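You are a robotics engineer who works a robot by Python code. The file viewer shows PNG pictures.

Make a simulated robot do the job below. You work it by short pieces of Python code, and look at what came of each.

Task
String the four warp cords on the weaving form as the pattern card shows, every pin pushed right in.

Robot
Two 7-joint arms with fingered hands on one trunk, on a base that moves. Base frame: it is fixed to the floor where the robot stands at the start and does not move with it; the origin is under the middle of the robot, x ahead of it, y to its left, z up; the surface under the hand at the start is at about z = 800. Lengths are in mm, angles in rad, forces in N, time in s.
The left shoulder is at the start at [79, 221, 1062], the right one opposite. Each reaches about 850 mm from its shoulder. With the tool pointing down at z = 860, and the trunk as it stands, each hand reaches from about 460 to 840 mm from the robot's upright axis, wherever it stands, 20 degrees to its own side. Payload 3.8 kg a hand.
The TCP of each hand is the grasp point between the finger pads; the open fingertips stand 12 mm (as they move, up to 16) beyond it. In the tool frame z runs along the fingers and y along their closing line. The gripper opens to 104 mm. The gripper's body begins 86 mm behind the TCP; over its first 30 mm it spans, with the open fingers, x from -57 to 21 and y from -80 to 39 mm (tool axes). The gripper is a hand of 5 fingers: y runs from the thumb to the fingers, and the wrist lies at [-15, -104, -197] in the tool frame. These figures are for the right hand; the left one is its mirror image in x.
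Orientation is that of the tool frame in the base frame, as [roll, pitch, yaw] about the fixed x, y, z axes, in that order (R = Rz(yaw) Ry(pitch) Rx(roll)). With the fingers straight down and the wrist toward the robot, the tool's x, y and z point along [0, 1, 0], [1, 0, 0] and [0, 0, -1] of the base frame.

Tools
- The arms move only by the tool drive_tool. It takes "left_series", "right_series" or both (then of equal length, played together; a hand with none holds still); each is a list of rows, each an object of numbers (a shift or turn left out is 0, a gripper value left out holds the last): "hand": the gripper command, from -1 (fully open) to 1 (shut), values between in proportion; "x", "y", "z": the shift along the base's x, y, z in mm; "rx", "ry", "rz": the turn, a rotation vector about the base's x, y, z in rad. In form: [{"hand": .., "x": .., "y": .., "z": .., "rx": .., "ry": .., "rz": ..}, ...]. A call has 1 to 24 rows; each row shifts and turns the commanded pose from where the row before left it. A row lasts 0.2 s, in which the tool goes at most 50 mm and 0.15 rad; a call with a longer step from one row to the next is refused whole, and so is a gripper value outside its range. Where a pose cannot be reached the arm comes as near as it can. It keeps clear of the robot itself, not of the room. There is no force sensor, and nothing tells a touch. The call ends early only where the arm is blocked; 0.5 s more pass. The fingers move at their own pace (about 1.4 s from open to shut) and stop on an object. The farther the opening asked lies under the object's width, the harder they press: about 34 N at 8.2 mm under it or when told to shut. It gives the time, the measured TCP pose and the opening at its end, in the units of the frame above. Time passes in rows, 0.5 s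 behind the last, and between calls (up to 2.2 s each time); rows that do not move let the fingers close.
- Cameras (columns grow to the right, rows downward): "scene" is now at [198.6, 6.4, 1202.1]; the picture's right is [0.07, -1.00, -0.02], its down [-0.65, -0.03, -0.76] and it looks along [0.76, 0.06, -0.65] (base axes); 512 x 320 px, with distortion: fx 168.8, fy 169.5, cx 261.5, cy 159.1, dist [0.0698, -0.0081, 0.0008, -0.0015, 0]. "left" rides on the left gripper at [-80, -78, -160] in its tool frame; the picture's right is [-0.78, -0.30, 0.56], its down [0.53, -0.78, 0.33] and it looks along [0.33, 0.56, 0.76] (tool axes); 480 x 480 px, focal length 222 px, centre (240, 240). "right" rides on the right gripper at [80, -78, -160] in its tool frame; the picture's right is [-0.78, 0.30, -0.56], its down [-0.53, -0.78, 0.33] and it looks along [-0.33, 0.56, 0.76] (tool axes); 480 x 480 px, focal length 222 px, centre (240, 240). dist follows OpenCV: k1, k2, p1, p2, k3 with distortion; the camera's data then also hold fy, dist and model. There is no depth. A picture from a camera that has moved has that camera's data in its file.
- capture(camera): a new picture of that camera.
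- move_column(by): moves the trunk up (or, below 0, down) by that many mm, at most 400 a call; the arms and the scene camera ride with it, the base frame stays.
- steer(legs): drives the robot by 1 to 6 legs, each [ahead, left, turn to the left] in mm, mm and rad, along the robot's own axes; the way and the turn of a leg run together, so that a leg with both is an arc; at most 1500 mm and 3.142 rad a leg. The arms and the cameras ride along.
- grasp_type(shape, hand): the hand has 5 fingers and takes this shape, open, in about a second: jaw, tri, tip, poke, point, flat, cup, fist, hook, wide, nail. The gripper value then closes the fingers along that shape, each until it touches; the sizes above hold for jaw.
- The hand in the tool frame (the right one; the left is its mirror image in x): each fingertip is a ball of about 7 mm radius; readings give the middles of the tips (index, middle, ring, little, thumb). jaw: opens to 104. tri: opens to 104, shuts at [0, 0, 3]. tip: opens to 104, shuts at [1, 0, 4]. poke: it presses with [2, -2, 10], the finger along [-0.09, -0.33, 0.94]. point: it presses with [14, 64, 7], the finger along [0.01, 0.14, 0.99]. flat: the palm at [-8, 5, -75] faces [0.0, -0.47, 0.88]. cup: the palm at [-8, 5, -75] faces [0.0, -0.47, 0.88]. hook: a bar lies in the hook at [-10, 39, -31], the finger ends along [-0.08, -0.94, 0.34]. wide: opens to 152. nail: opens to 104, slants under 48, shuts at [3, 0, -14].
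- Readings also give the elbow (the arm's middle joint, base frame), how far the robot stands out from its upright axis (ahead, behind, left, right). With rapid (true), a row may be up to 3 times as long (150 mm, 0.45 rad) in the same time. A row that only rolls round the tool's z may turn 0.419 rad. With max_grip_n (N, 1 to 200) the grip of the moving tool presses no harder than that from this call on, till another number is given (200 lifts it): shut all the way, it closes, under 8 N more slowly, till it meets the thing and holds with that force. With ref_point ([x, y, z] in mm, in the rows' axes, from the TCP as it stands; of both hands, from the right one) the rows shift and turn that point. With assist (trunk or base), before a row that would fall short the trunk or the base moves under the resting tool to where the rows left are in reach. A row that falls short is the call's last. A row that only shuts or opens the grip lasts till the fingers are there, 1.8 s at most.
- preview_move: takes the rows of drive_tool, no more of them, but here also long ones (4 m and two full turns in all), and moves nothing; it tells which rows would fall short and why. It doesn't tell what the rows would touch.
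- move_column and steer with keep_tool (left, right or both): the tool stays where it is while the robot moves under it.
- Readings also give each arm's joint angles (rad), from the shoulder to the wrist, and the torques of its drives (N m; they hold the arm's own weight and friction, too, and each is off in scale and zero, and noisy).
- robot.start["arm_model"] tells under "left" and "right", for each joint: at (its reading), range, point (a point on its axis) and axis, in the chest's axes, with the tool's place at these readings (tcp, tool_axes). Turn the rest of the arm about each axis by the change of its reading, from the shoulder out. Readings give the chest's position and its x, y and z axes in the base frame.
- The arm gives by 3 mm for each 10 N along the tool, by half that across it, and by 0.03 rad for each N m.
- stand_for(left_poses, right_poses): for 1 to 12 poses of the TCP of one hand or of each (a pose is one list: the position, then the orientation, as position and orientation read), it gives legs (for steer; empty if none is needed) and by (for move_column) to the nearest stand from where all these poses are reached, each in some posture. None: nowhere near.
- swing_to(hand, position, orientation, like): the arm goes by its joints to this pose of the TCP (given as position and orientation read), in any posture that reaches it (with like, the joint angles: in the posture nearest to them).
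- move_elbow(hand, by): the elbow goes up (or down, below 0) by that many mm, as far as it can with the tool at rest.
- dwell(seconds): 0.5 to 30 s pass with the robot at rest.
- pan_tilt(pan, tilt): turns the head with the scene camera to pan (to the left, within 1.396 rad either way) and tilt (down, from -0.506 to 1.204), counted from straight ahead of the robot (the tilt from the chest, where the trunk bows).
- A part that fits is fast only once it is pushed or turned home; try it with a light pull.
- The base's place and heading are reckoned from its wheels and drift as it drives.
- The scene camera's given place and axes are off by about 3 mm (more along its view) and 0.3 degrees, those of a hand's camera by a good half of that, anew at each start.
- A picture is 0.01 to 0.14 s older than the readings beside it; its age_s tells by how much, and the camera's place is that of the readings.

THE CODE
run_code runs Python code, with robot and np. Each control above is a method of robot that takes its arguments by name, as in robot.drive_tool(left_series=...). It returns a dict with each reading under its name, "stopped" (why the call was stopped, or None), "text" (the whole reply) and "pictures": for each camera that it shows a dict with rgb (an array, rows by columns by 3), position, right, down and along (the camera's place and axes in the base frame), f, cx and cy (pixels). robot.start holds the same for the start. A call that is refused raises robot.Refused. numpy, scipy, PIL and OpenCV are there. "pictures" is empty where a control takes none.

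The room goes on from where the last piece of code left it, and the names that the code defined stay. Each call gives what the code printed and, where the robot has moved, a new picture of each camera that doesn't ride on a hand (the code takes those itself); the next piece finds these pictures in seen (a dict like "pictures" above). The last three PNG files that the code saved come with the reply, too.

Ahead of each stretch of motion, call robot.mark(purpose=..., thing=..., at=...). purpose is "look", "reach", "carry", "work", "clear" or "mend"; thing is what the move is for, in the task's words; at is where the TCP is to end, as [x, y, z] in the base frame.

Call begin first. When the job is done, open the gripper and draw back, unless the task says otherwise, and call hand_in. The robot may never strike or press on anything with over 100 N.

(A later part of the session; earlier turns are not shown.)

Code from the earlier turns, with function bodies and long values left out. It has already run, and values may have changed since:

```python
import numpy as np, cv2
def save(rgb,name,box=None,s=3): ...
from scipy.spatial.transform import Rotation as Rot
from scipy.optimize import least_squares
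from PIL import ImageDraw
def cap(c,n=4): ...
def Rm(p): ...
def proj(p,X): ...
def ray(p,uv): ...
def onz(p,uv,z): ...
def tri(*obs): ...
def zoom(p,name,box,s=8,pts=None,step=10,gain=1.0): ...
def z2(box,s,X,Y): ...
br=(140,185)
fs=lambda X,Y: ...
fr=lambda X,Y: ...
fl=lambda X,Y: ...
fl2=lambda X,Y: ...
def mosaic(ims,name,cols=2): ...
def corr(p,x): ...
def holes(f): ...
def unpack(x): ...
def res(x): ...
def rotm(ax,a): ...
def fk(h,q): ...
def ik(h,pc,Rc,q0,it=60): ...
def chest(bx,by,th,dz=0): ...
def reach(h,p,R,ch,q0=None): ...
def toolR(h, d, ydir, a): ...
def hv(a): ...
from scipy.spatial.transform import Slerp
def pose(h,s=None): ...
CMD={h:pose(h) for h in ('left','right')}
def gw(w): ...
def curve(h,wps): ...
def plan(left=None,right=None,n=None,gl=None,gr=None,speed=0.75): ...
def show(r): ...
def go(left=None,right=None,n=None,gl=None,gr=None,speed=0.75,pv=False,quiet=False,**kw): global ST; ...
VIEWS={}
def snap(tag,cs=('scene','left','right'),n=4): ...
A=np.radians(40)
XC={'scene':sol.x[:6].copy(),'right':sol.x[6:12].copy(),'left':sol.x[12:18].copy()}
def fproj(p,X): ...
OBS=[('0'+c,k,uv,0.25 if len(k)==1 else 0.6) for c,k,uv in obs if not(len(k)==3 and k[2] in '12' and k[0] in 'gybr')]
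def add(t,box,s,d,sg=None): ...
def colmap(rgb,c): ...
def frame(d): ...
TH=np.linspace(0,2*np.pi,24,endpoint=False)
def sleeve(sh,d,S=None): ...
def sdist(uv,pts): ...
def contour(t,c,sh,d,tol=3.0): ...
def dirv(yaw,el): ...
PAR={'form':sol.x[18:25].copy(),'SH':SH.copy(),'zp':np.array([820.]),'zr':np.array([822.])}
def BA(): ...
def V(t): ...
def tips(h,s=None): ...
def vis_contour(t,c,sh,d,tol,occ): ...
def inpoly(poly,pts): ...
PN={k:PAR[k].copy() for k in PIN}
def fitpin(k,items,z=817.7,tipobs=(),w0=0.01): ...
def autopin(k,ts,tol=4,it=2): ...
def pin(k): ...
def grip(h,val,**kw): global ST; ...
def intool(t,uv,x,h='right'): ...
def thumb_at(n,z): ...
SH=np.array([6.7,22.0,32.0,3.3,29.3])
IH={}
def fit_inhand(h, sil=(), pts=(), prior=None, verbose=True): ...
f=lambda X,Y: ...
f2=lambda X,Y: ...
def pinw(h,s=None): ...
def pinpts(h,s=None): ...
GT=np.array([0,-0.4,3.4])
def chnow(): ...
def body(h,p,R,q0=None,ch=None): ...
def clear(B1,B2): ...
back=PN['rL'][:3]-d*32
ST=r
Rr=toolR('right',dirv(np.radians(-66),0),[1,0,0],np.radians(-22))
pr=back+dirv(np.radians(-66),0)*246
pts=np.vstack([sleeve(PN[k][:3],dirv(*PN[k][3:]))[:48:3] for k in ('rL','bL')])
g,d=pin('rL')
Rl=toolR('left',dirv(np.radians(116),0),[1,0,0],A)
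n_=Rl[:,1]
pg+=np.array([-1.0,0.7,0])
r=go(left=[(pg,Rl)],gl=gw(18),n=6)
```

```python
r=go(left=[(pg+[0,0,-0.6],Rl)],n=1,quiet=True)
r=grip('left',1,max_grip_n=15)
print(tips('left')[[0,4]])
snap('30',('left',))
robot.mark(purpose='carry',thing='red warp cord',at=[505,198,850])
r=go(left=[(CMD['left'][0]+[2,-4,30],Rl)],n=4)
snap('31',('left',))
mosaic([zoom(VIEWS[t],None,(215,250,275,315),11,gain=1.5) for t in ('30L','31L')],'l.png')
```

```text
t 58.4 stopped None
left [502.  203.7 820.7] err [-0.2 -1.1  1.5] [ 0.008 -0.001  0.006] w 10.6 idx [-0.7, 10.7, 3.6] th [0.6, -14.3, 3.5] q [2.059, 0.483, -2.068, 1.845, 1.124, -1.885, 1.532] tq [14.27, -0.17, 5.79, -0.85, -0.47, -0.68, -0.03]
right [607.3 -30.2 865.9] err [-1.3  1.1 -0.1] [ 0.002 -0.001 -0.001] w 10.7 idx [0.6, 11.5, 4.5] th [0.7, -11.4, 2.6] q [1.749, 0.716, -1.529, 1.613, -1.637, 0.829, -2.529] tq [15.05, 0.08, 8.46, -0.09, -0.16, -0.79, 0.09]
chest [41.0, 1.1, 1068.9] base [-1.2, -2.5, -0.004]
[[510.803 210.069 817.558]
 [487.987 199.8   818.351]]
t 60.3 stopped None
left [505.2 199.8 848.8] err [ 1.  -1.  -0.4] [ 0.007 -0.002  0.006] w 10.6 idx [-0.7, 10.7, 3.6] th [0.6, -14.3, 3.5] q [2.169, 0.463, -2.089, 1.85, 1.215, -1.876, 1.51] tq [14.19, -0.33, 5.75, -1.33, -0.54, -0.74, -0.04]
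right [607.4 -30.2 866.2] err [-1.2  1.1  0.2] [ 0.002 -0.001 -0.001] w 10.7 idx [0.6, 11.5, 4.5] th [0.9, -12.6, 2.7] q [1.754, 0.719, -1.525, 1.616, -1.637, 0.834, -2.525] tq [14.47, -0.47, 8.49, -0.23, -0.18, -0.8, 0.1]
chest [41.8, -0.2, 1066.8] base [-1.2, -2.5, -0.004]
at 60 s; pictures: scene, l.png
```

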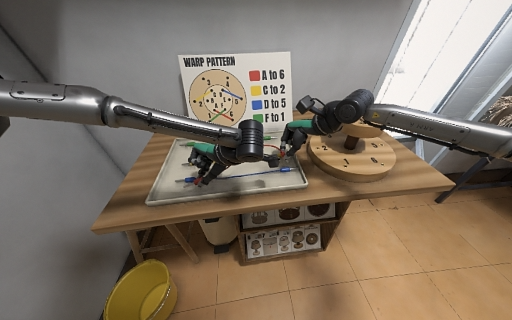

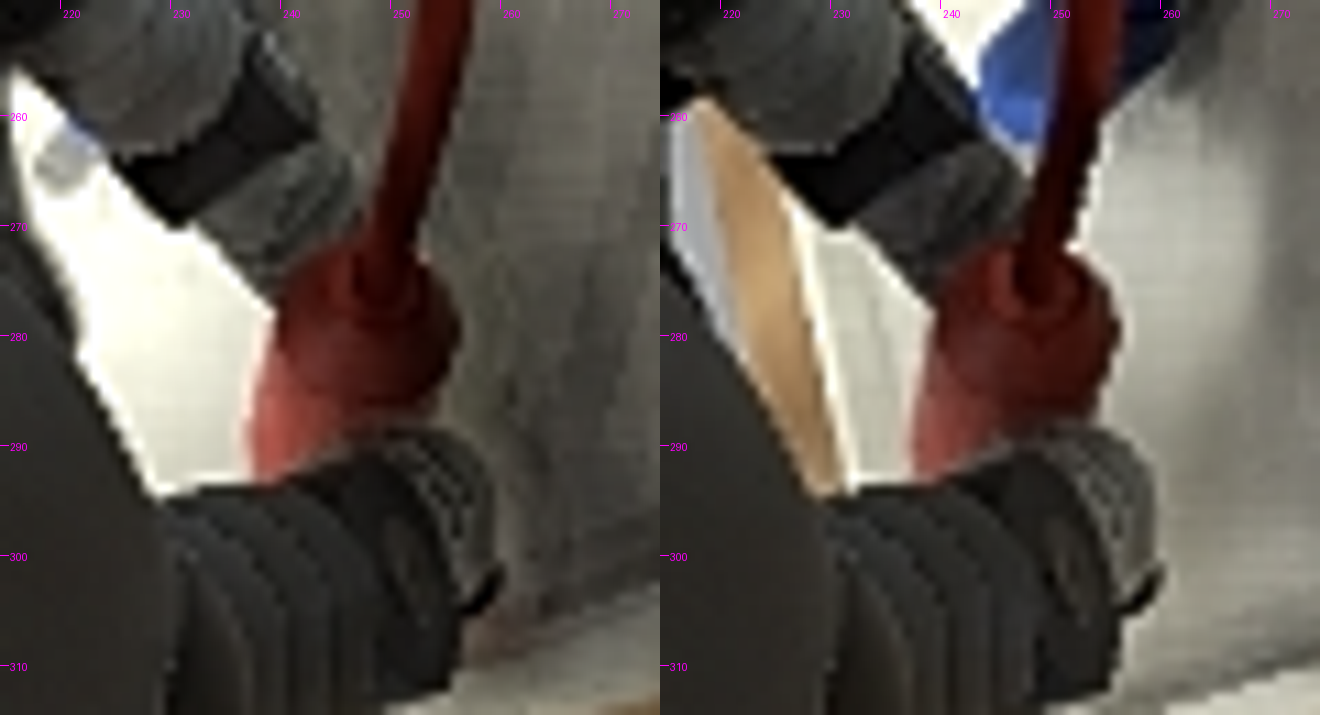

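```python
H=holes(PAR['form']);FC=PAR['form'][:2].copy()
print('disc radii',[np.linalg.norm(onz(V('0R'),z2(br,8,*a),z)[:2]-FC).round(1) for a,z in [((600,300),951.6),((900,676),951.6),((780,110),951.6),((615,1043),836.7),((470,97),836.7),((115,500),836.7)]])
PINS_IN={}
def env(B,skip=()):
    out=[]
    for p,r_,nm in B:
        if nm in skip:continue
        rr=np.linalg.norm(p[:2]-FC)
        def cyl(R,z0,z1,rr=rr):
            a=rr-R;b=max(z0-p[2],p[2]-z1);return np.hypot(max(a,0),max(b,0))+min(max(a,b),0)-r_
        out+=[(cyl(130,800,837),nm,'low'),(cyl(67,920,952),nm,'top'),(cyl(17,800,950),nm,'col')]
        if (p[:2]-[480,0])@[.984,.178]>-r_-20:out.append((p[2]-r_-(825 if p[1]>-100 else 805),nm,'table'))
        if p[1]>-100-r_:out.append((((np.array([846.7,-79,804])-p)@np.array([.984*.90,.178*.90,-.43]))-r_,nm,'card'))
        for k in PINS_IN:out.append((cyl(7,H[k][2],H[k][2]+45,np.linalg.norm(p[:2]-H[k][:2])),nm,'pin'+k))
    m=min(out);return (round(float(m[0])),)+m[1:]
def nominal(h):
    sg=-1 if h=='right' else 1;d=np.array([sg*np.cos(A),0,np.sin(A)]);return GT+d*14,d
IH['left']=nominal('left');IH['right']=nominal('right')
def inspose(h,tip,yaw,ih=None):
    sh,d=ih or IH[h];y=np.array([0,1.,0]);y=y-d*(y@d);y/=np.linalg.norm(y)
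    Mt=np.array([d,y,np.cross(d,y)]).T;D=np.array([0,0,-1.]);Y=hv(np.radians(yaw));R=np.array([D,Y,np.cross(D,Y)]).T@Mt.T
    return np.array(tip)-R@(sh+d*SH[4]),R
def check(left=None,right=None,n=None,held=('left','right'),ch=None,step=2):
    out,end,G=plan(left,right,n);cur={h:CMD[h] for h in CMD};q={h:np.array(ST[h+'_joint angles']) for h in CMD};N=len(list(out.values())[0]);ch=ch or chnow()
    for i in range(N):
        for h in CMD:
            if h+'_series' in out:
                w=out[h+'_series'][i];cur[h]=(cur[h][0]+[w['x'],w['y'],w['z']],Rot.from_rotvec([w['rx'],w['ry'],w['rz']]).as_matrix()@cur[h][1])
        if i%step and i<N-1:continue
        B={};s='%2d'%i;bk={}
        for h in CMD:
            p,R=cur[h];B[h],e,mg=body(h,p,R,q[h],ch);q[h]=reach(h,p,R,ch,q[h])[0];sh,d=IH[h]
            if h in held:B[h].append((p+R@(sh+d*27),3,'pin'))
            bk[h]=p+R@(sh-d*32);s+=' | %s %s m%.2f%s %s'%(h[0],p.round(),mg,' X' if e>0.01 else '',env(B[h]))
        print(s,clear(B['left'],B['right']),'span',round(np.linalg.norm(bk['left']-bk['right'])))
pl,Rl1=inspose('left',H['A']+[0,0,25],-15);pr,Rr1=inspose('right',H['6']+[0,0,25],-25)
def sl(a,b,u):return Slerp([0,1],Rot.from_matrix([a,b]))(u).as_matrix()
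WL=[([520,120,920],sl(CMD['left'][1],Rl1,0.33)),([565,-50,1000],sl(CMD['left'][1],Rl1,0.72)),(pl,Rl1)]
WR=[([585,-90,925],sl(CMD['right'][1],Rr1,0.3)),([552,-230,935],sl(CMD['right'][1],Rr1,0.7)),(pr,Rr1)]
check(WL,WR,20);go(WL,WR,20,pv=True)
```

```text
disc radii [np.float64(66.6), np.float64(66.6), np.float64(65.6), np.float64(130.3), np.float64(130.3), np.float64(130.2)]
 0 | l [505. 197. 854.] m0.18 (15, 'tip', 'table') | r [607. -34. 872.] m0.49 (4, 'pin', 'table') (66, 'wrist', 'cam') span 230
 2 | l [508. 177. 876.] m0.23 (37, 'tip', 'table') | r [599. -52. 898.] m0.62 (30, 'pin', 'table') (82, 'cam', 'cam') span 224
 4 | l [514. 146. 902.] m0.31 (56, 'pin', 'table') | r [589. -77. 920.] m0.68 (51, 'pin', 'table') (77, 'cam', 'cam') span 213
 6 | l [522. 110. 927.] m0.40 (74, 'pin', 'table') | r [ 580. -107.  928.] m0.58 (44, 'palm', 'top') (88, 'cam', 'cam') span 202
 8 | l [533.  63. 955.] m0.49 (96, 'pin', 'table') | r [ 568. -144.  931.] m0.50 (37, 'fing', 'top') (116, 'cam', 'cam') span 191
10 | l [547.   8. 982.] m0.60 (117, 'pin', 'table') | r [ 558. -185.  934.] m0.44 (32, 'fing', 'top') (152, 'cam', 'cam') span 181
12 | l [ 564.  -48. 1000.] m0.72 (132, 'pin', 'table') | r [ 552. -223.  935.] m0.41 (39, 'idx', 'top') (159, 'tip', 'tip') span 173
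14 | l [ 586. -106. 1010.] m0.76 (116, 'tip', 'top') | r [ 558. -258.  932.] m0.44 (38, 'idx', 'top') (145, 'tip', 'tip') span 163
16 | l [ 614. -166. 1019.] m0.59 (58, 'pin', 'top') | r [ 577. -290.  922.] m0.52 (36, 'idx', 'top') (126, 'pin', 'tip') span 155
18 | l [ 642. -221. 1022.] m0.41 (24, 'pin', 'top') | r [ 601. -317.  910.] m0.62 (27, 'pin', 'low') (107, 'pin', 'tip') span 149
19 | l [ 648. -233. 1022.] m0.36 (24, 'pin', 'top') | r [ 607. -323.  907.] m0.65 (24, 'pin', 'low') (103, 'pin', 'tip') span 148
20 rows every row is in reach
left fingertips at the last pose, as now bent (base frame): [[658.0, -240.0, 1020.0], [659.0, -184.0, 1053.0], [662.0, -168.0, 1045.0], [663.0, -157.0, 1038.0], [634.0, -232.0, 1020.0]]
right fingertips at the last pose, as now bent (base frame): [[618.0, -324.0, 905.0], [582.0, -367.0, 938.0], [574.0, -381.0, 930.0], [568.0, -391.0, 924.0], [596.0, -315.0, 905.0]]
at 60 s; pictures: scene
```

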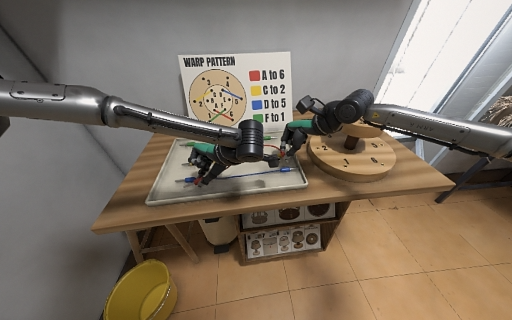

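```python
robot.mark(purpose='carry',thing='red warp cord to holes A and 6',at=list(pr))
r=go([WL[0],([575,-75,1005],sl(CMD['left'][1],Rl1,0.82))],[WR[0],([553,-240,934],sl(CMD['right'][1],Rr1,0.8))],14,max_grip_n=20)
snap('32',n=6)
zoom(VIEWS['32L'],'l.png',(0,0,480,480),2,step=40,pts=fproj(V('32L'),np.vstack([pinpts('right')[-1:],list(H.values())])))
zoom(VIEWS['32R'],'r.png',(0,0,480,480),2,step=40,pts=fproj(V('32R'),np.vstack([pinpts('left')[-1:],list(H.values())])))
zoom(VIEWS['32S'],'s.png',(250,50,450,210),6,pts=fproj(V('32S'),np.vstack([pinpts('right')[-1:],pinpts('left')[-1:]])))
```

```text
t 63.6 stopped None
left [ 573.4  -76.3 1004.2] err [-1.6 -1.3 -0.8] [-0.001  0.003 -0.001] w 9.9 idx [-0.7, 10.7, 3.6] th [0.0, -12.6, 1.8] q [2.014, 0.525, -1.51, 1.648, 1.504, -0.972, 1.281] tq [15.63, 0.26, 8.14, -0.45, -0.2, 1.02, -0.09]
right [ 551.5 -239.7  935.3] err [-1.5  0.3  1.3] [ 0.002 -0.     0.004] w 10.7 idx [0.6, 11.5, 4.5] th [0.9, -12.6, 2.7] q [1.67, 1.541, -1.419, 2.128, -1.74, 0.597, -1.944] tq [7.36, 1.1, 8.04, -0.71, -0.24, -0.89, 0.03]
chest [40.6, -0.5, 1070.9] base [-1.2, -2.5, -0.004]
at 64 s; pictures: scene, l.png, r.png, s.png
```

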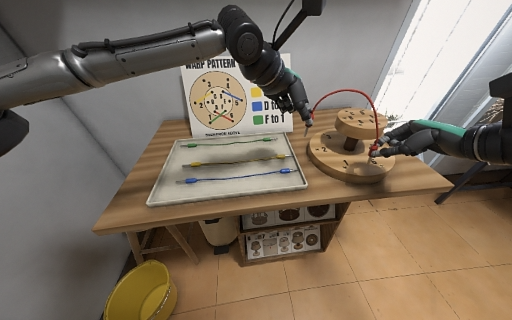

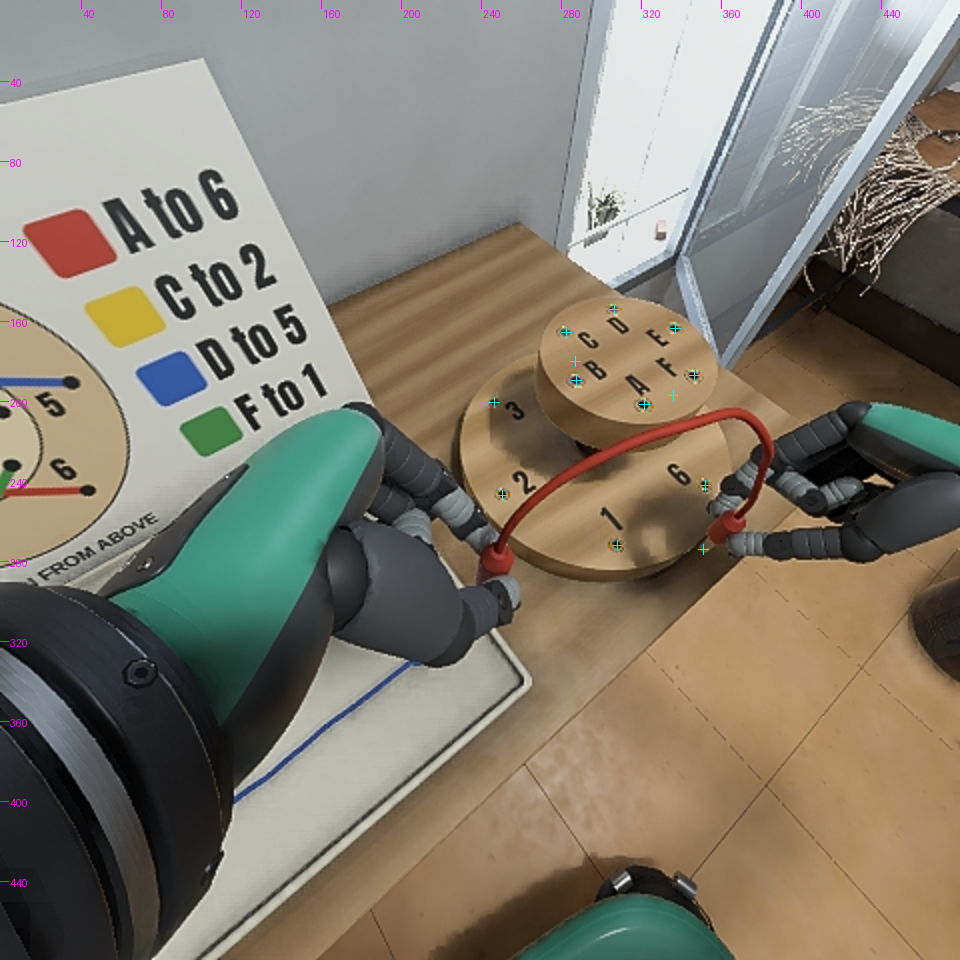

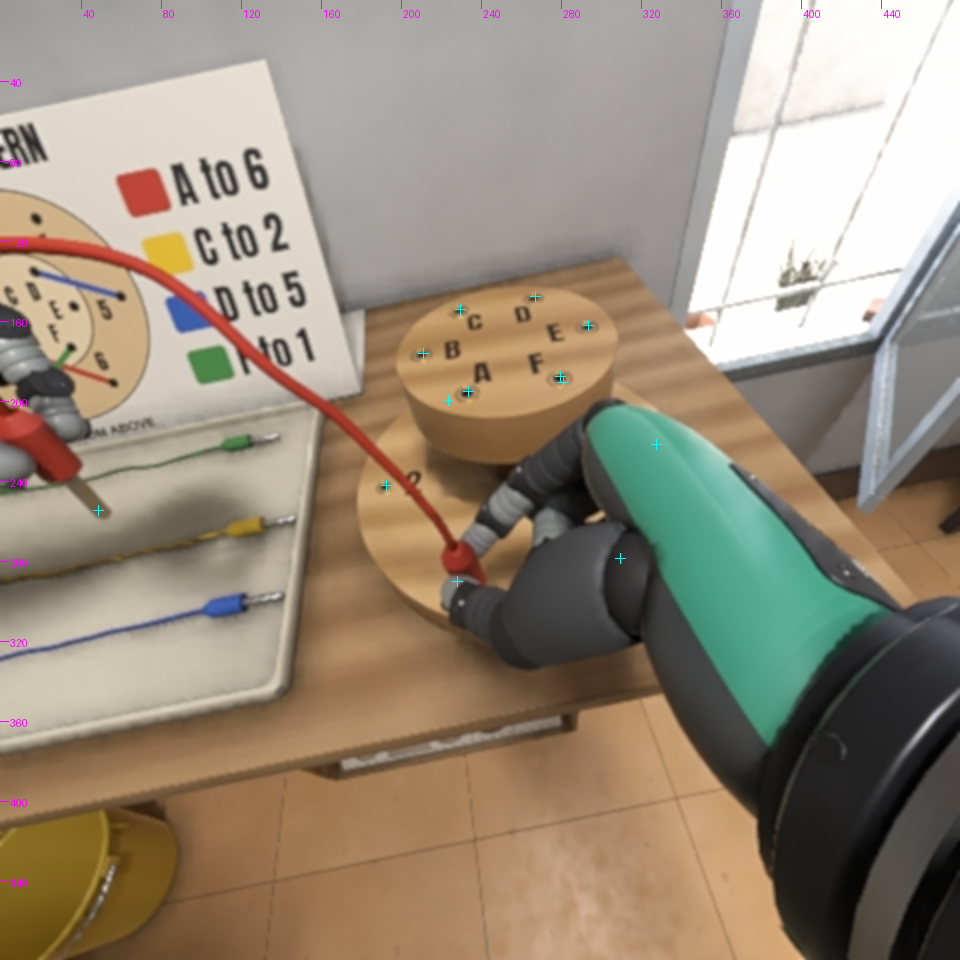

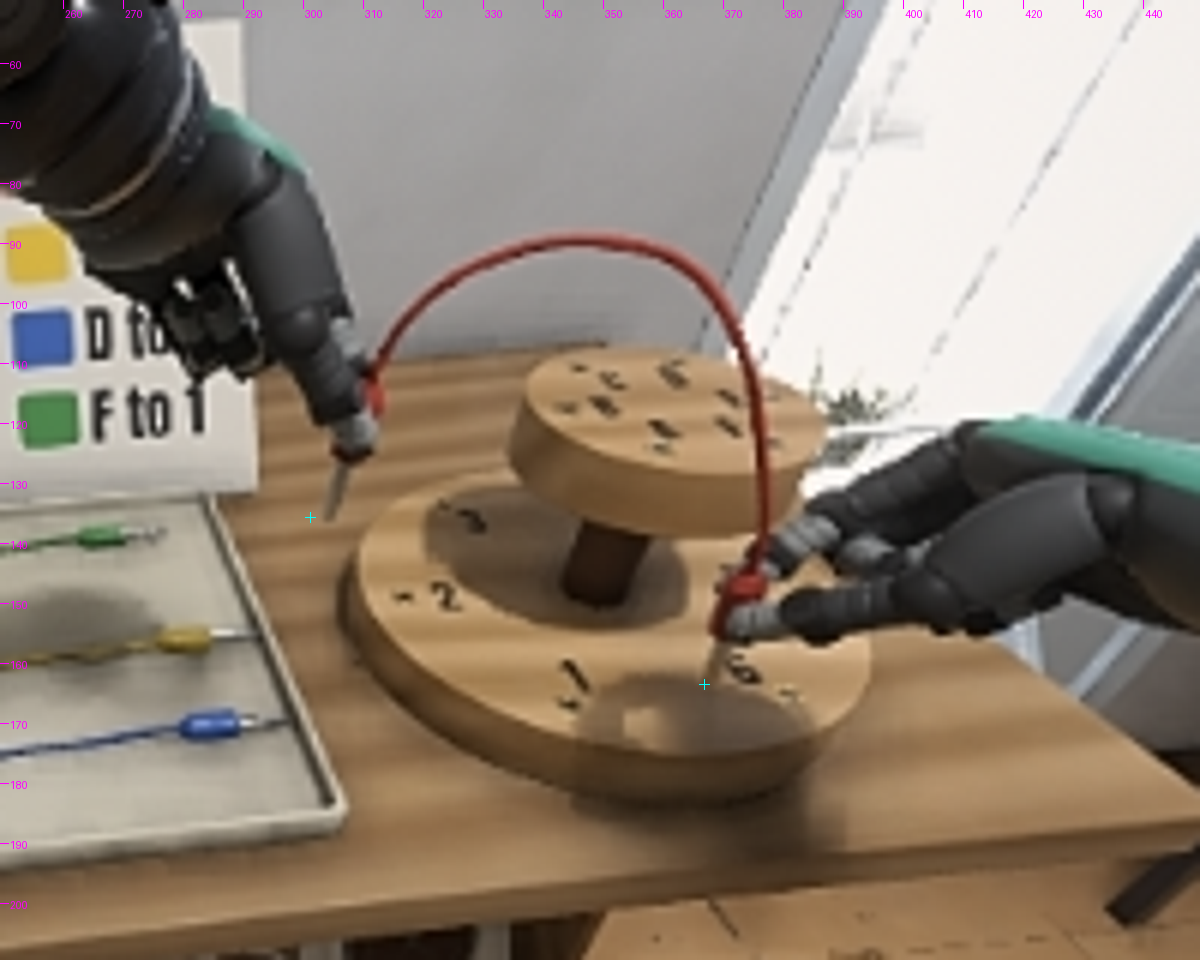

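```python
def holetiles(t,ks,name,s=16,w=9,gain=1.0):
    ims=[];bx={}
    for k in ks:
        u,v=fproj(V(t),H[k])[0];b=(int(round(u))-w,int(round(v))-w);bx[k]=b
        im=zoom(VIEWS[t],None,(b[0],b[1],b[0]+2*w,b[1]+2*w),s,pts=[(u,v)],step=1000,gain=gain);ImageDraw.Draw(im).text((4,4),t+' '+k,fill=(255,255,255));ims.append(im)
    mosaic(ims,name,5 if len(ks)>4 else len(ks));return bx
bL=holetiles('32L','ABCDEF1236','l.png');bR=holetiles('32R','ABCDEF2','r.png')
mosaic([zoom(VIEWS['32R'],None,(0,195,70,270),9,gain=1.2,pts=fproj(V('32R'),pinpts('left'))),zoom(VIEWS['32L'],None,(335,240,390,290),12,gain=1.4,pts=fproj(V('32L'),pinpts('right')[-3:]))],'a.png')
```

```text
at 64 s; pictures: l.png, r.png, a.png
```

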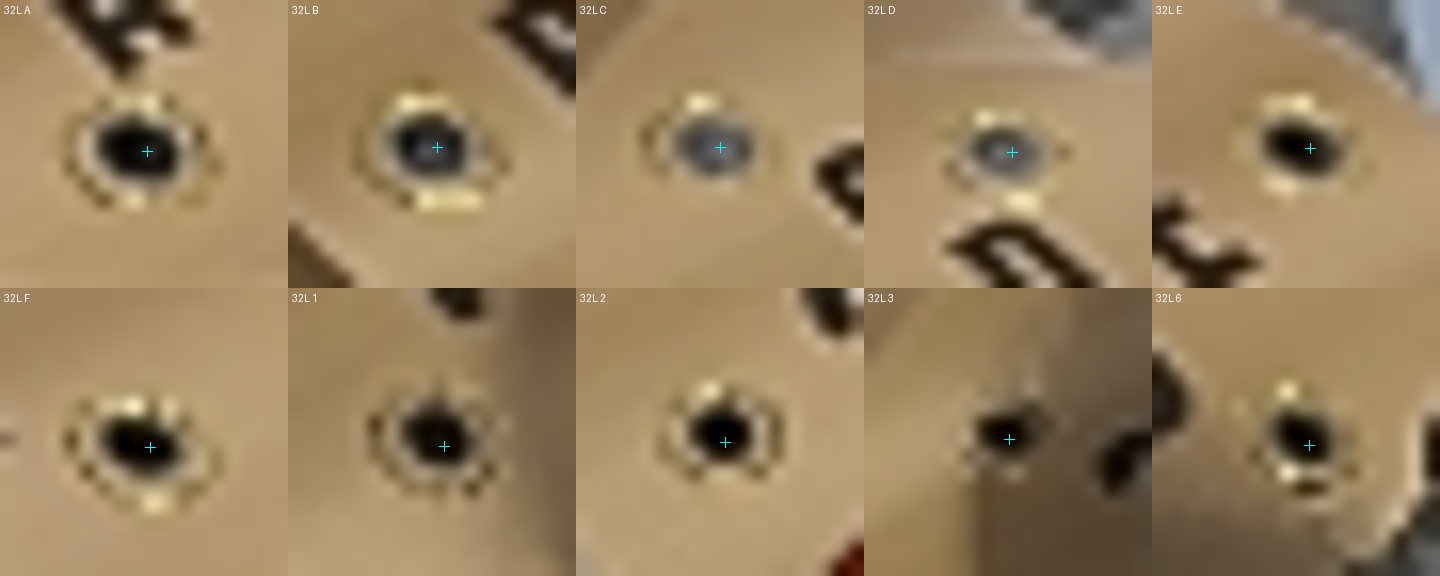

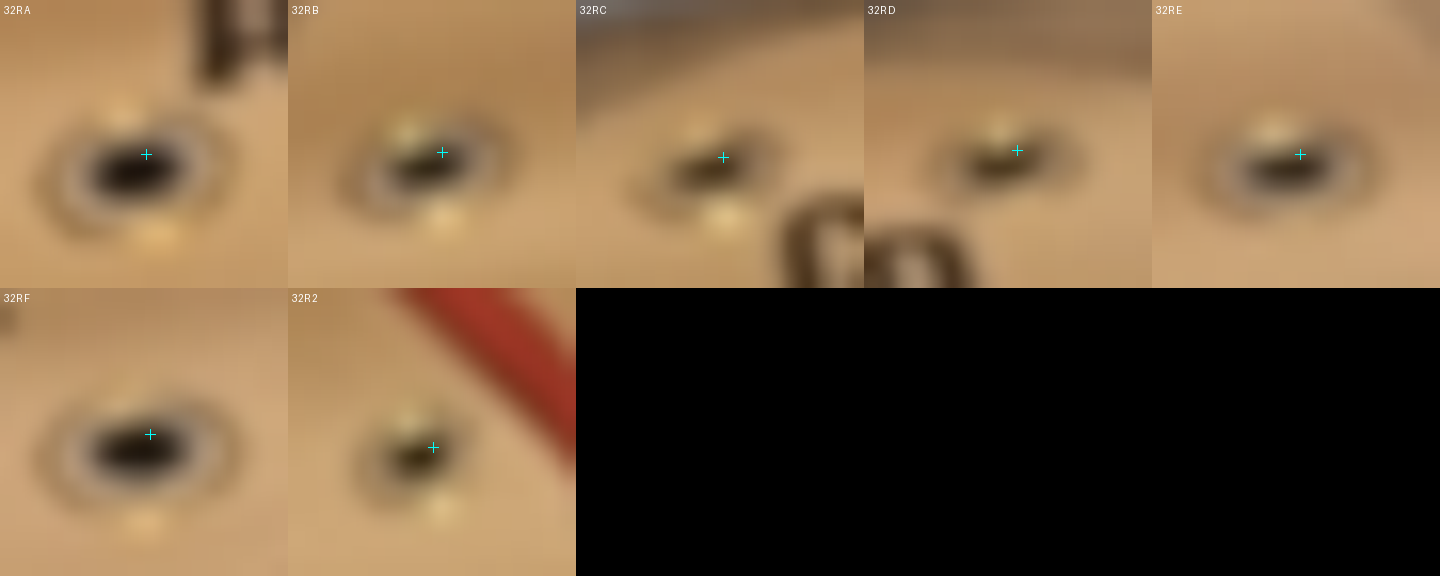

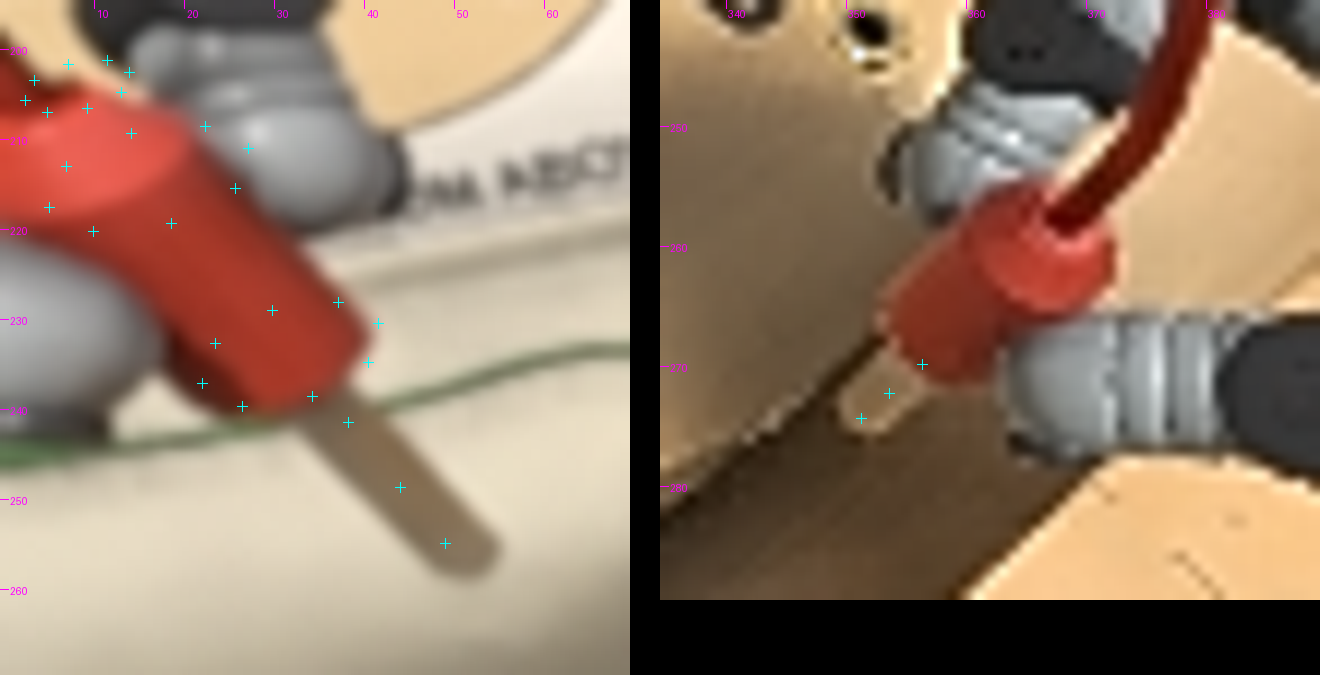

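```python
def findhole(t,k,uv0=None,rad=3.2):
    p=V(t);uv=fproj(p,H[k])[0] if uv0 is None else np.array(uv0,float)
    ring=fproj(p,H[k]+rad*np.stack([np.cos(TH),np.sin(TH),0*TH],1))-fproj(p,H[k])[0];Cv=np.cov(ring.T)*2+np.eye(2)*0.8;Ci=np.linalg.inv(Cv)
    g_=p['rgb'][...,0]*0.6+p['rgb'][...,1]*0.4
    for it in range(8):
        x0,y0=np.round(uv).astype(int)-8;ys,xs=np.mgrid[y0:y0+17,x0:x0+17]
        if x0<0 or y0<0 or ys.max()>=g_.shape[0] or xs.max()>=g_.shape[1]:return None
        dd=np.stack([xs-uv[0],ys-uv[1]],-1);m=np.einsum('...i,ij,...j',dd,Ci,dd);I=g_[ys,xs]
        bg=np.median(I[(m>1.5)&(m<5)]);lo=I[m<2].min()
        w=np.clip((bg*0.8+lo*0.2)-I,0,None)*np.clip(2.2-m,0,1)
        if w.sum()==0:return None
        uv=np.array([(w*xs).sum(),(w*ys).sum()])/w.sum()
    return uv
def addholes(t,ks,sg=0.25):
    global OBS
    OBS=[o for o in OBS if not(o[0]==t and o[1] in list(ks))];s=''
    for k in ks:
        uv=findhole(t,k)
        if uv is None:continue
        OBS.append((t,k,uv,sg));s+=' %s%s'%(k,(uv-fproj(V(t),H[k])[0]).round(1))
    print(t,s)
for t in VIEWS:
    if not VIEWS[t].get('half'):VIEWS[t]['cx']-=0.5;VIEWS[t]['cy']-=0.5;VIEWS[t]['half']=True
def snap(tag,cs=('scene','left','right'),n=4):
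    for c in cs:
        p=cap(c,n);p['cam']=c;p['state']={k:v for k,v in ST.items() if k not in('pictures',)};p['cx']-=0.5;p['cy']-=0.5;p['half']=True;VIEWS[tag+c[0].upper()]=p
addholes('32L','ABCDEF1236');addholes('32R','ABCDEF2');addholes('32S','ABC12',0.35);addholes('0R','ABCF126');addholes('28R','')
import time;t0=time.time();BA();H=holes(PAR['form']);print(time.time()-t0)
for k in PAR:
    if k[0] in 'fcvz':print(k,PAR[k])
mosaic([zoom(VIEWS['32S'],None,(295,105,325,142),16),zoom(VIEWS['32S'],None,(358,135,388,172),16,gain=1.2),zoom(VIEWS['32L'],None,(230,265,265,302),16,gain=1.3),zoom(VIEWS['32R'],None,(215,262,250,299),16,gain=1.3)],'a.png')
```

```text
32L  A[-0.1  0.4] B[0.  0.4] C[-0.   0.5] D[-0.1  0.3] E[-0.1  0.5] F[-0.1  0.4] 1[ 0.1 -0.1] 2[0.3 0. ] 3[0.5 0.2] 6[0.1 0.1]
32R  A[-0.2  1.6] B[-0.2  1.4] C[0.  1.3] D[-0.3  1.4] E[-0.   1.4] F[-0.1  1.5] 2[-0.3  1.2]
32S  A[0.9 0.6] B[0.9 0.5] C[0.6 0.8] 1[1.  0.6] 2[0.8 0.4]
0R  A[0.6 0.8] B[0.6 0.8] C[0.6 0.7] F[0.7 0.8] 1[0.6 0.5] 2[0.5 0.8] 6[0.5 0.5]
28R 
0S A [ 0.602 -0.163]
0S D [-0.599  0.248]
0L bR0 [-2.178  0.077]
cost 141.55946901932367
41.89009952545166
form [ 693.701 -253.856    0.129   50.176  108.336  951.37   836.791]
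zp [817.747]
zr [818.797]
cscene [-0.774  0.761  1.907  0.001 -0.003 -0.001]
cright [-0.67  -1.056  1.528 -0.001  0.    -0.001]
cleft [-0.374  0.211 -4.202  0.    -0.002  0.   ]
cBR [846.456 -78.565 803.871]
v0L [-0.119 -0.047  0.044  0.    -0.    -0.   ]
v0R [-0.699 -0.594  0.314  0.001 -0.001 -0.001]
v0S [ 0.096  0.061 -0.016 -0.     0.     0.   ]
v1R [ 0.249  0.842 -0.292 -0.001  0.     0.001]
v2R [-0.399 -0.197 -0.224  0.    -0.     0.   ]
v3R [-0.223  0.315  0.161 -0.001 -0.001 -0.   ]
v4R [ 0.678  0.047 -0.032 -0.     0.001  0.   ]
v32L [ 0.082  0.067 -0.122 -0.     0.     0.   ]
v32R [ 0.251 -0.272  0.121  0.     0.001  0.   ]
v32S [-0.128 -0.032  0.045  0.    -0.001 -0.   ]
at 64 s; pictures: a.png
```

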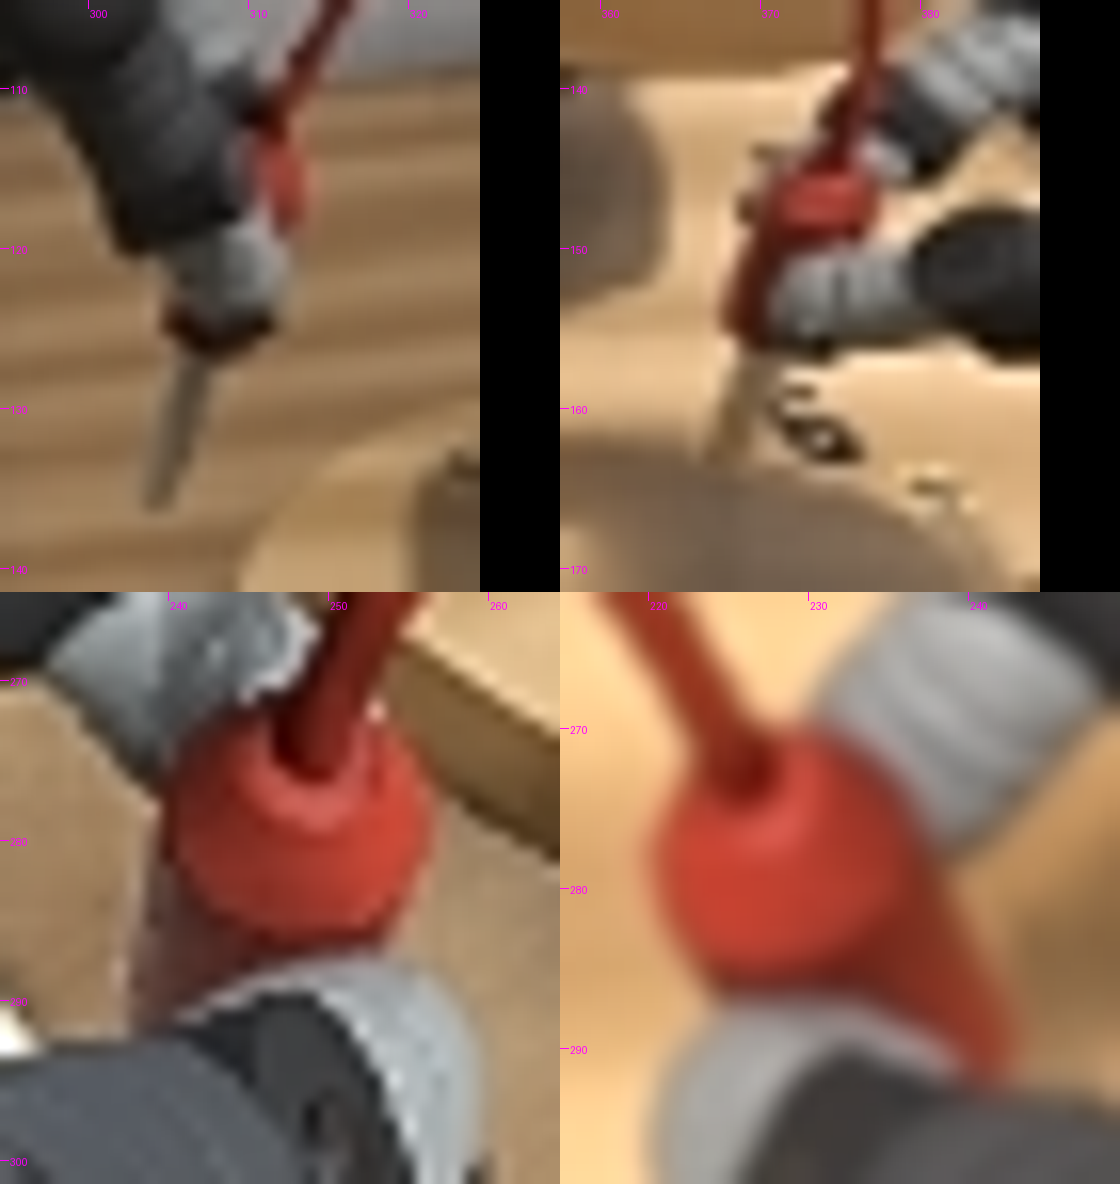

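```python
SH=np.array([7.0,22.0,30.0,3.8,29.0]);RP=2.5
def metal(sh,d):
    u,v=frame(d);ring=np.outer(np.cos(TH),u)+np.outer(np.sin(TH),v)
    return np.vstack([sh+ring*RP,sh+d*(SH[4]-2.2)+ring*RP,sh+d*SH[4]+ring*1.2])
def fit_inhand(h,sil=(),met=(),pts=(),axp=(),freeSH=False,setit=True):
    global SH
    sg=-1 if h=='right' else 1
    ti=np.array(ST[h+'_fingertips'])[[0,4]];mid=ti.mean(0);yv=(ti[0]-ti[1])/np.linalg.norm(ti[0]-ti[1]);S0_=SH.copy()
    def un(x):
        d=np.array([sg*np.cos(x[3])*np.cos(x[4]),np.sin(x[4]),np.sin(x[3])*np.cos(x[4])]);return x[:3],d
    def W(t,x):
        sh,d=un(x);P_,R_=pose(h,VIEWS[t]['state'])
        if VIEWS[t]['cam']==h:c=corr(VIEWS[t],XC[h])
        else:c=V(t)
        return c,P_+R_@sh,R_@d
    def f(x):
        global SH
        sh,d=un(x);r=[]
        if freeSH:SH=S0_+x[5:];r.append(x[5:]/[.4,1.5,1.5,.5,1.0])
        for t,q in sil:c,s_,d_=W(t,x);r.append(sdist(fproj(c,sleeve(s_,d_)),np.array(q))/0.6)
        for t,q in met:c,s_,d_=W(t,x);r.append(sdist(fproj(c,metal(s_,d_)),np.array(q))/0.5)
        for t,s,uv,sig in pts:c,s_,d_=W(t,x);r.append((fproj(c,s_+d_*s)[0]-uv)/sig)
        for t,uv,sig in axp:
            c,s_,d_=W(t,x);a,b=fproj(c,[s_,s_+d_*25]);e=(b-a)/np.linalg.norm(b-a);r.append([((uv-a)@[e[1],-e[0]])/sig])
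        off=sh+d*((mid-sh)@d)-mid
        r.append([off@yv/1.0,off@np.cross(yv,d)/3,(d@yv)/0.15])
        return np.concatenate(r)
    x0=np.array([sg*10,0,12,0.7,0]+([0]*5 if freeSH else []),float);s=least_squares(f,x0,x_scale=[1,1,1,.03,.03]+[1]*(len(x0)-5),loss='soft_l1');f(s.x);sh,d=un(s.x)
    if setit:IH[h]=(sh,d)
    J=s.jac;Cv=np.linalg.inv(J.T@J)[:5,:5];Jt=np.array([((lambda a:a[0]+a[1]*SH[4])(un(s.x[:5]+e*1e-4))-(sh+d*SH[4]))/1e-4 for e in np.eye(5)]).T
    print(h,'sh',sh.round(1),'tip',(sh+d*SH[4]).round(1),'sd',np.sqrt(np.diag(Jt@Cv@Jt.T)).round(1),'a,b',np.degrees(s.x[3:5]).round(1),'grip at',((sh-mid)@d).round(1),'off',(sh+d*((mid-sh)@d)-mid).round(1),'SH',SH.round(1),'\n res',s.fun.round(1))
    return sh,d
def Z(box,s,off,L):return [z2(box,s,x-off[0],y-off[1]) for x,y in L]
argL=dict(sil=[('32R',Z((0,195),9,(0,0),[(150,108),(188,130),(240,183),(300,250),(350,305),(371,338),(350,380),(300,420),(240,415),(195,400),(165,370)])),
 ('32L',Z((230,265),16,(0,592),[(175,750),(210,712),(400,735),(432,815),(412,890),(387,945),(160,810),(135,920),(125,990)]))],
 met=[('32R',Z((0,195),9,(0,0),[(295,428),(350,487),(420,562),(460,579),(490,568),(501,545),(440,478),(355,392)]))],
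 pts=[('32S',29,z2((295,105),16,155,508),0.5)],axp=[('32S',z2((295,105),16,190,385),0.4)])
fit_inhand('left',freeSH=True,**argL)
argR=dict(sil=[('32L',Z((335,240),12,(660,0),[(960,215),(915,265),(880,320),(900,362),(950,385),(995,378),(1115,260),(1100,300),(1010,187)])),
 ('32R',Z((215,262),16,(560,592),[(647,860),(665,790),(680,950),(715,990),(820,725),(890,770),(940,860),(990,960),(1020,1040)]))],
 met=[('32L',Z((335,240),12,(660,0),[(845,385),(840,410),(870,437),(900,415),(925,385),(885,345)]))],
 axp=[('32S',z2((358,135),16,750-560,360),0.4),('32S',z2((358,135),16,725-560,450),0.4)])
fit_inhand('right',**argR)
```

```text
left sh [ 9.2 -1.5 12.9] tip [29.  -1.7 35. ] sd [0.7 0.5 0.5] a,b [48.2 -0.5] grip at 14.0 off [ 0.2 -0.4 -0.2] SH [ 6.9 23.2 30.8  4.  29.7] 
 res [-0.2  0.8  0.5  0.5  0.7 -0.6 -0.9 -0.4 -0.2 -0.  -0.6  0.2  2.1 -1.1 -0.6 -0.6  1.   1.5  1.4  1.4  0.5 -0.2  0.3  0.5  0.1  0.7  1.   1.3  0.1 -0.3  1.8
  1.4  0.3 -0.4  0.2 -0.4 -0.4  0.1  0.2]
right sh [-9.5 -0.6 12.7] tip [-32.4  -0.7  31.7] sd [0.8 0.6 0.5] a,b [39.6 -0.2] grip at 13.7 off [ 0.3 -0.   0.3] SH [ 6.9 23.2 30.8  4.  29.7] 
 res [ 0.6  0.1  0.5  0.3 -0.3 -0.1  0.9  0.9  0.3  0.9 -0.1  0.8 -0.1  0.   0.   0.3  0.4  0.9  1.  -0.2  1.3  1.2  0.2  1.3 -1.   0.4  0.   0.1  0.4]
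at 64 s; pictures: none, as the robot has not moved
```

```python
pl,Rl1=inspose('left',H['A']+[0,0,8],-15);pr,Rr1=inspose('right',H['6']+[0,0,8],-25)
WL=[(pl*0.8+CMD['left'][0]*0.2+[0,0,14],sl(CMD['left'][1],Rl1,0.85)),(pl,Rl1)]
WR=[(pr*0.75+CMD['right'][0]*0.25+[-4,-4,10],sl(CMD['right'][1],Rr1,0.85)),(pr,Rr1)]
check(WL,WR,9)
r=go(WL,WR,9)
snap('33',n=6)
def looktile(t,h,k,w=26,s=11,gain=1.2,marks=True):
    sh,d=pinw(h,VIEWS[t]['state']);c=fproj(V(t),(H[k]+sh)/2)[0]
    pts=fproj(V(t),np.vstack([[sh+d*u for u in (15,SH[4])],H[k]])) if marks else None
    b=(int(c[0]-w),int(c[1]-w));im=zoom(VIEWS[t],None,(b[0],b[1],b[0]+2*w,b[1]+2*w),s,pts=pts,gain=gain);print(t,h,k,'box',b,'s',s);return im
mosaic([looktile('33R','left','A',30,10),looktile('33S','left','A',15,20),looktile('33L','right','6',20,15),looktile('33S','right','6',15,20)],'a.png')
zoom(VIEWS['33L'],'l.png',(120,120,400,400),3,step=40,pts=fproj(V('33L'),list(H.values())))
zoom(VIEWS['33R'],'r.png',(40,60,320,340),3,step=40,pts=fproj(V('33R'),list(H.values())))
```

```text
0 | l [ 579.  -83. 1007.] m0.85 (136, 'tip', 'top') | r [ 555. -246.  934.] m0.40 (39, 'idx', 'top') (152, 'tip', 'tip') span 172
 2 | l [ 598. -123. 1015.] m0.72 (99, 'pin', 'top') | r [ 567. -271.  929.] m0.46 (36, 'idx', 'top') (143, 'pin', 'tip') span 167
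 4 | l [ 618. -168. 1019.] m0.57 (53, 'pin', 'top') | r [ 581. -296.  918.] m0.53 (35, 'pin', 'low') (129, 'pin', 'tip') span 162
 6 | l [ 638. -211. 1017.] m0.41 (20, 'pin', 'top') | r [ 597. -315.  902.] m0.61 (20, 'pin', 'low') (115, 'pin', 'tip') span 156
 8 | l [ 649. -233. 1005.] m0.32 (7, 'pin', 'top') | r [ 607. -323.  890.] m0.66 (8, 'pin', 'low') (104, 'pin', 'tip') span 148
t 65.9 stopped None
left [ 649.7 -234.1 1004.8] err [ 0.6 -0.9 -0.1] [ 0.001 -0.001  0.001] w 10.3 idx [-0.7, 10.7, 3.6] th [0.0, -12.6, 1.8] q [1.874, -0.065, -1.4, 0.867, 1.567, -0.799, 0.904] tq [18.32, 1.3, 5.57, 1.07, 0.1, 1.23, -0.08]
right [ 604.6 -321.5  888.9] err [-2.   1.7 -1. ] [-0.002  0.    -0.002] w 10.7 idx [0.6, 11.5, 4.5] th [0.9, -12.6, 2.7] q [1.552, 1.499, -1.473, 1.855, -1.639, 0.382, -2.032] tq [8.56, 2.86, 8.61, 0.12, -0.27, -0.92, 0.1]
chest [38.6, -0.5, 1074.0] base [-1.2, -2.5, -0.004]
33R left A box (60, 177) s 10
33S left A box (346, 105) s 20
33L right 6 box (276, 305) s 15
33S right 6 box (367, 147) s 20
at 66 s; pictures: scene, a.png, l.png, r.png
```

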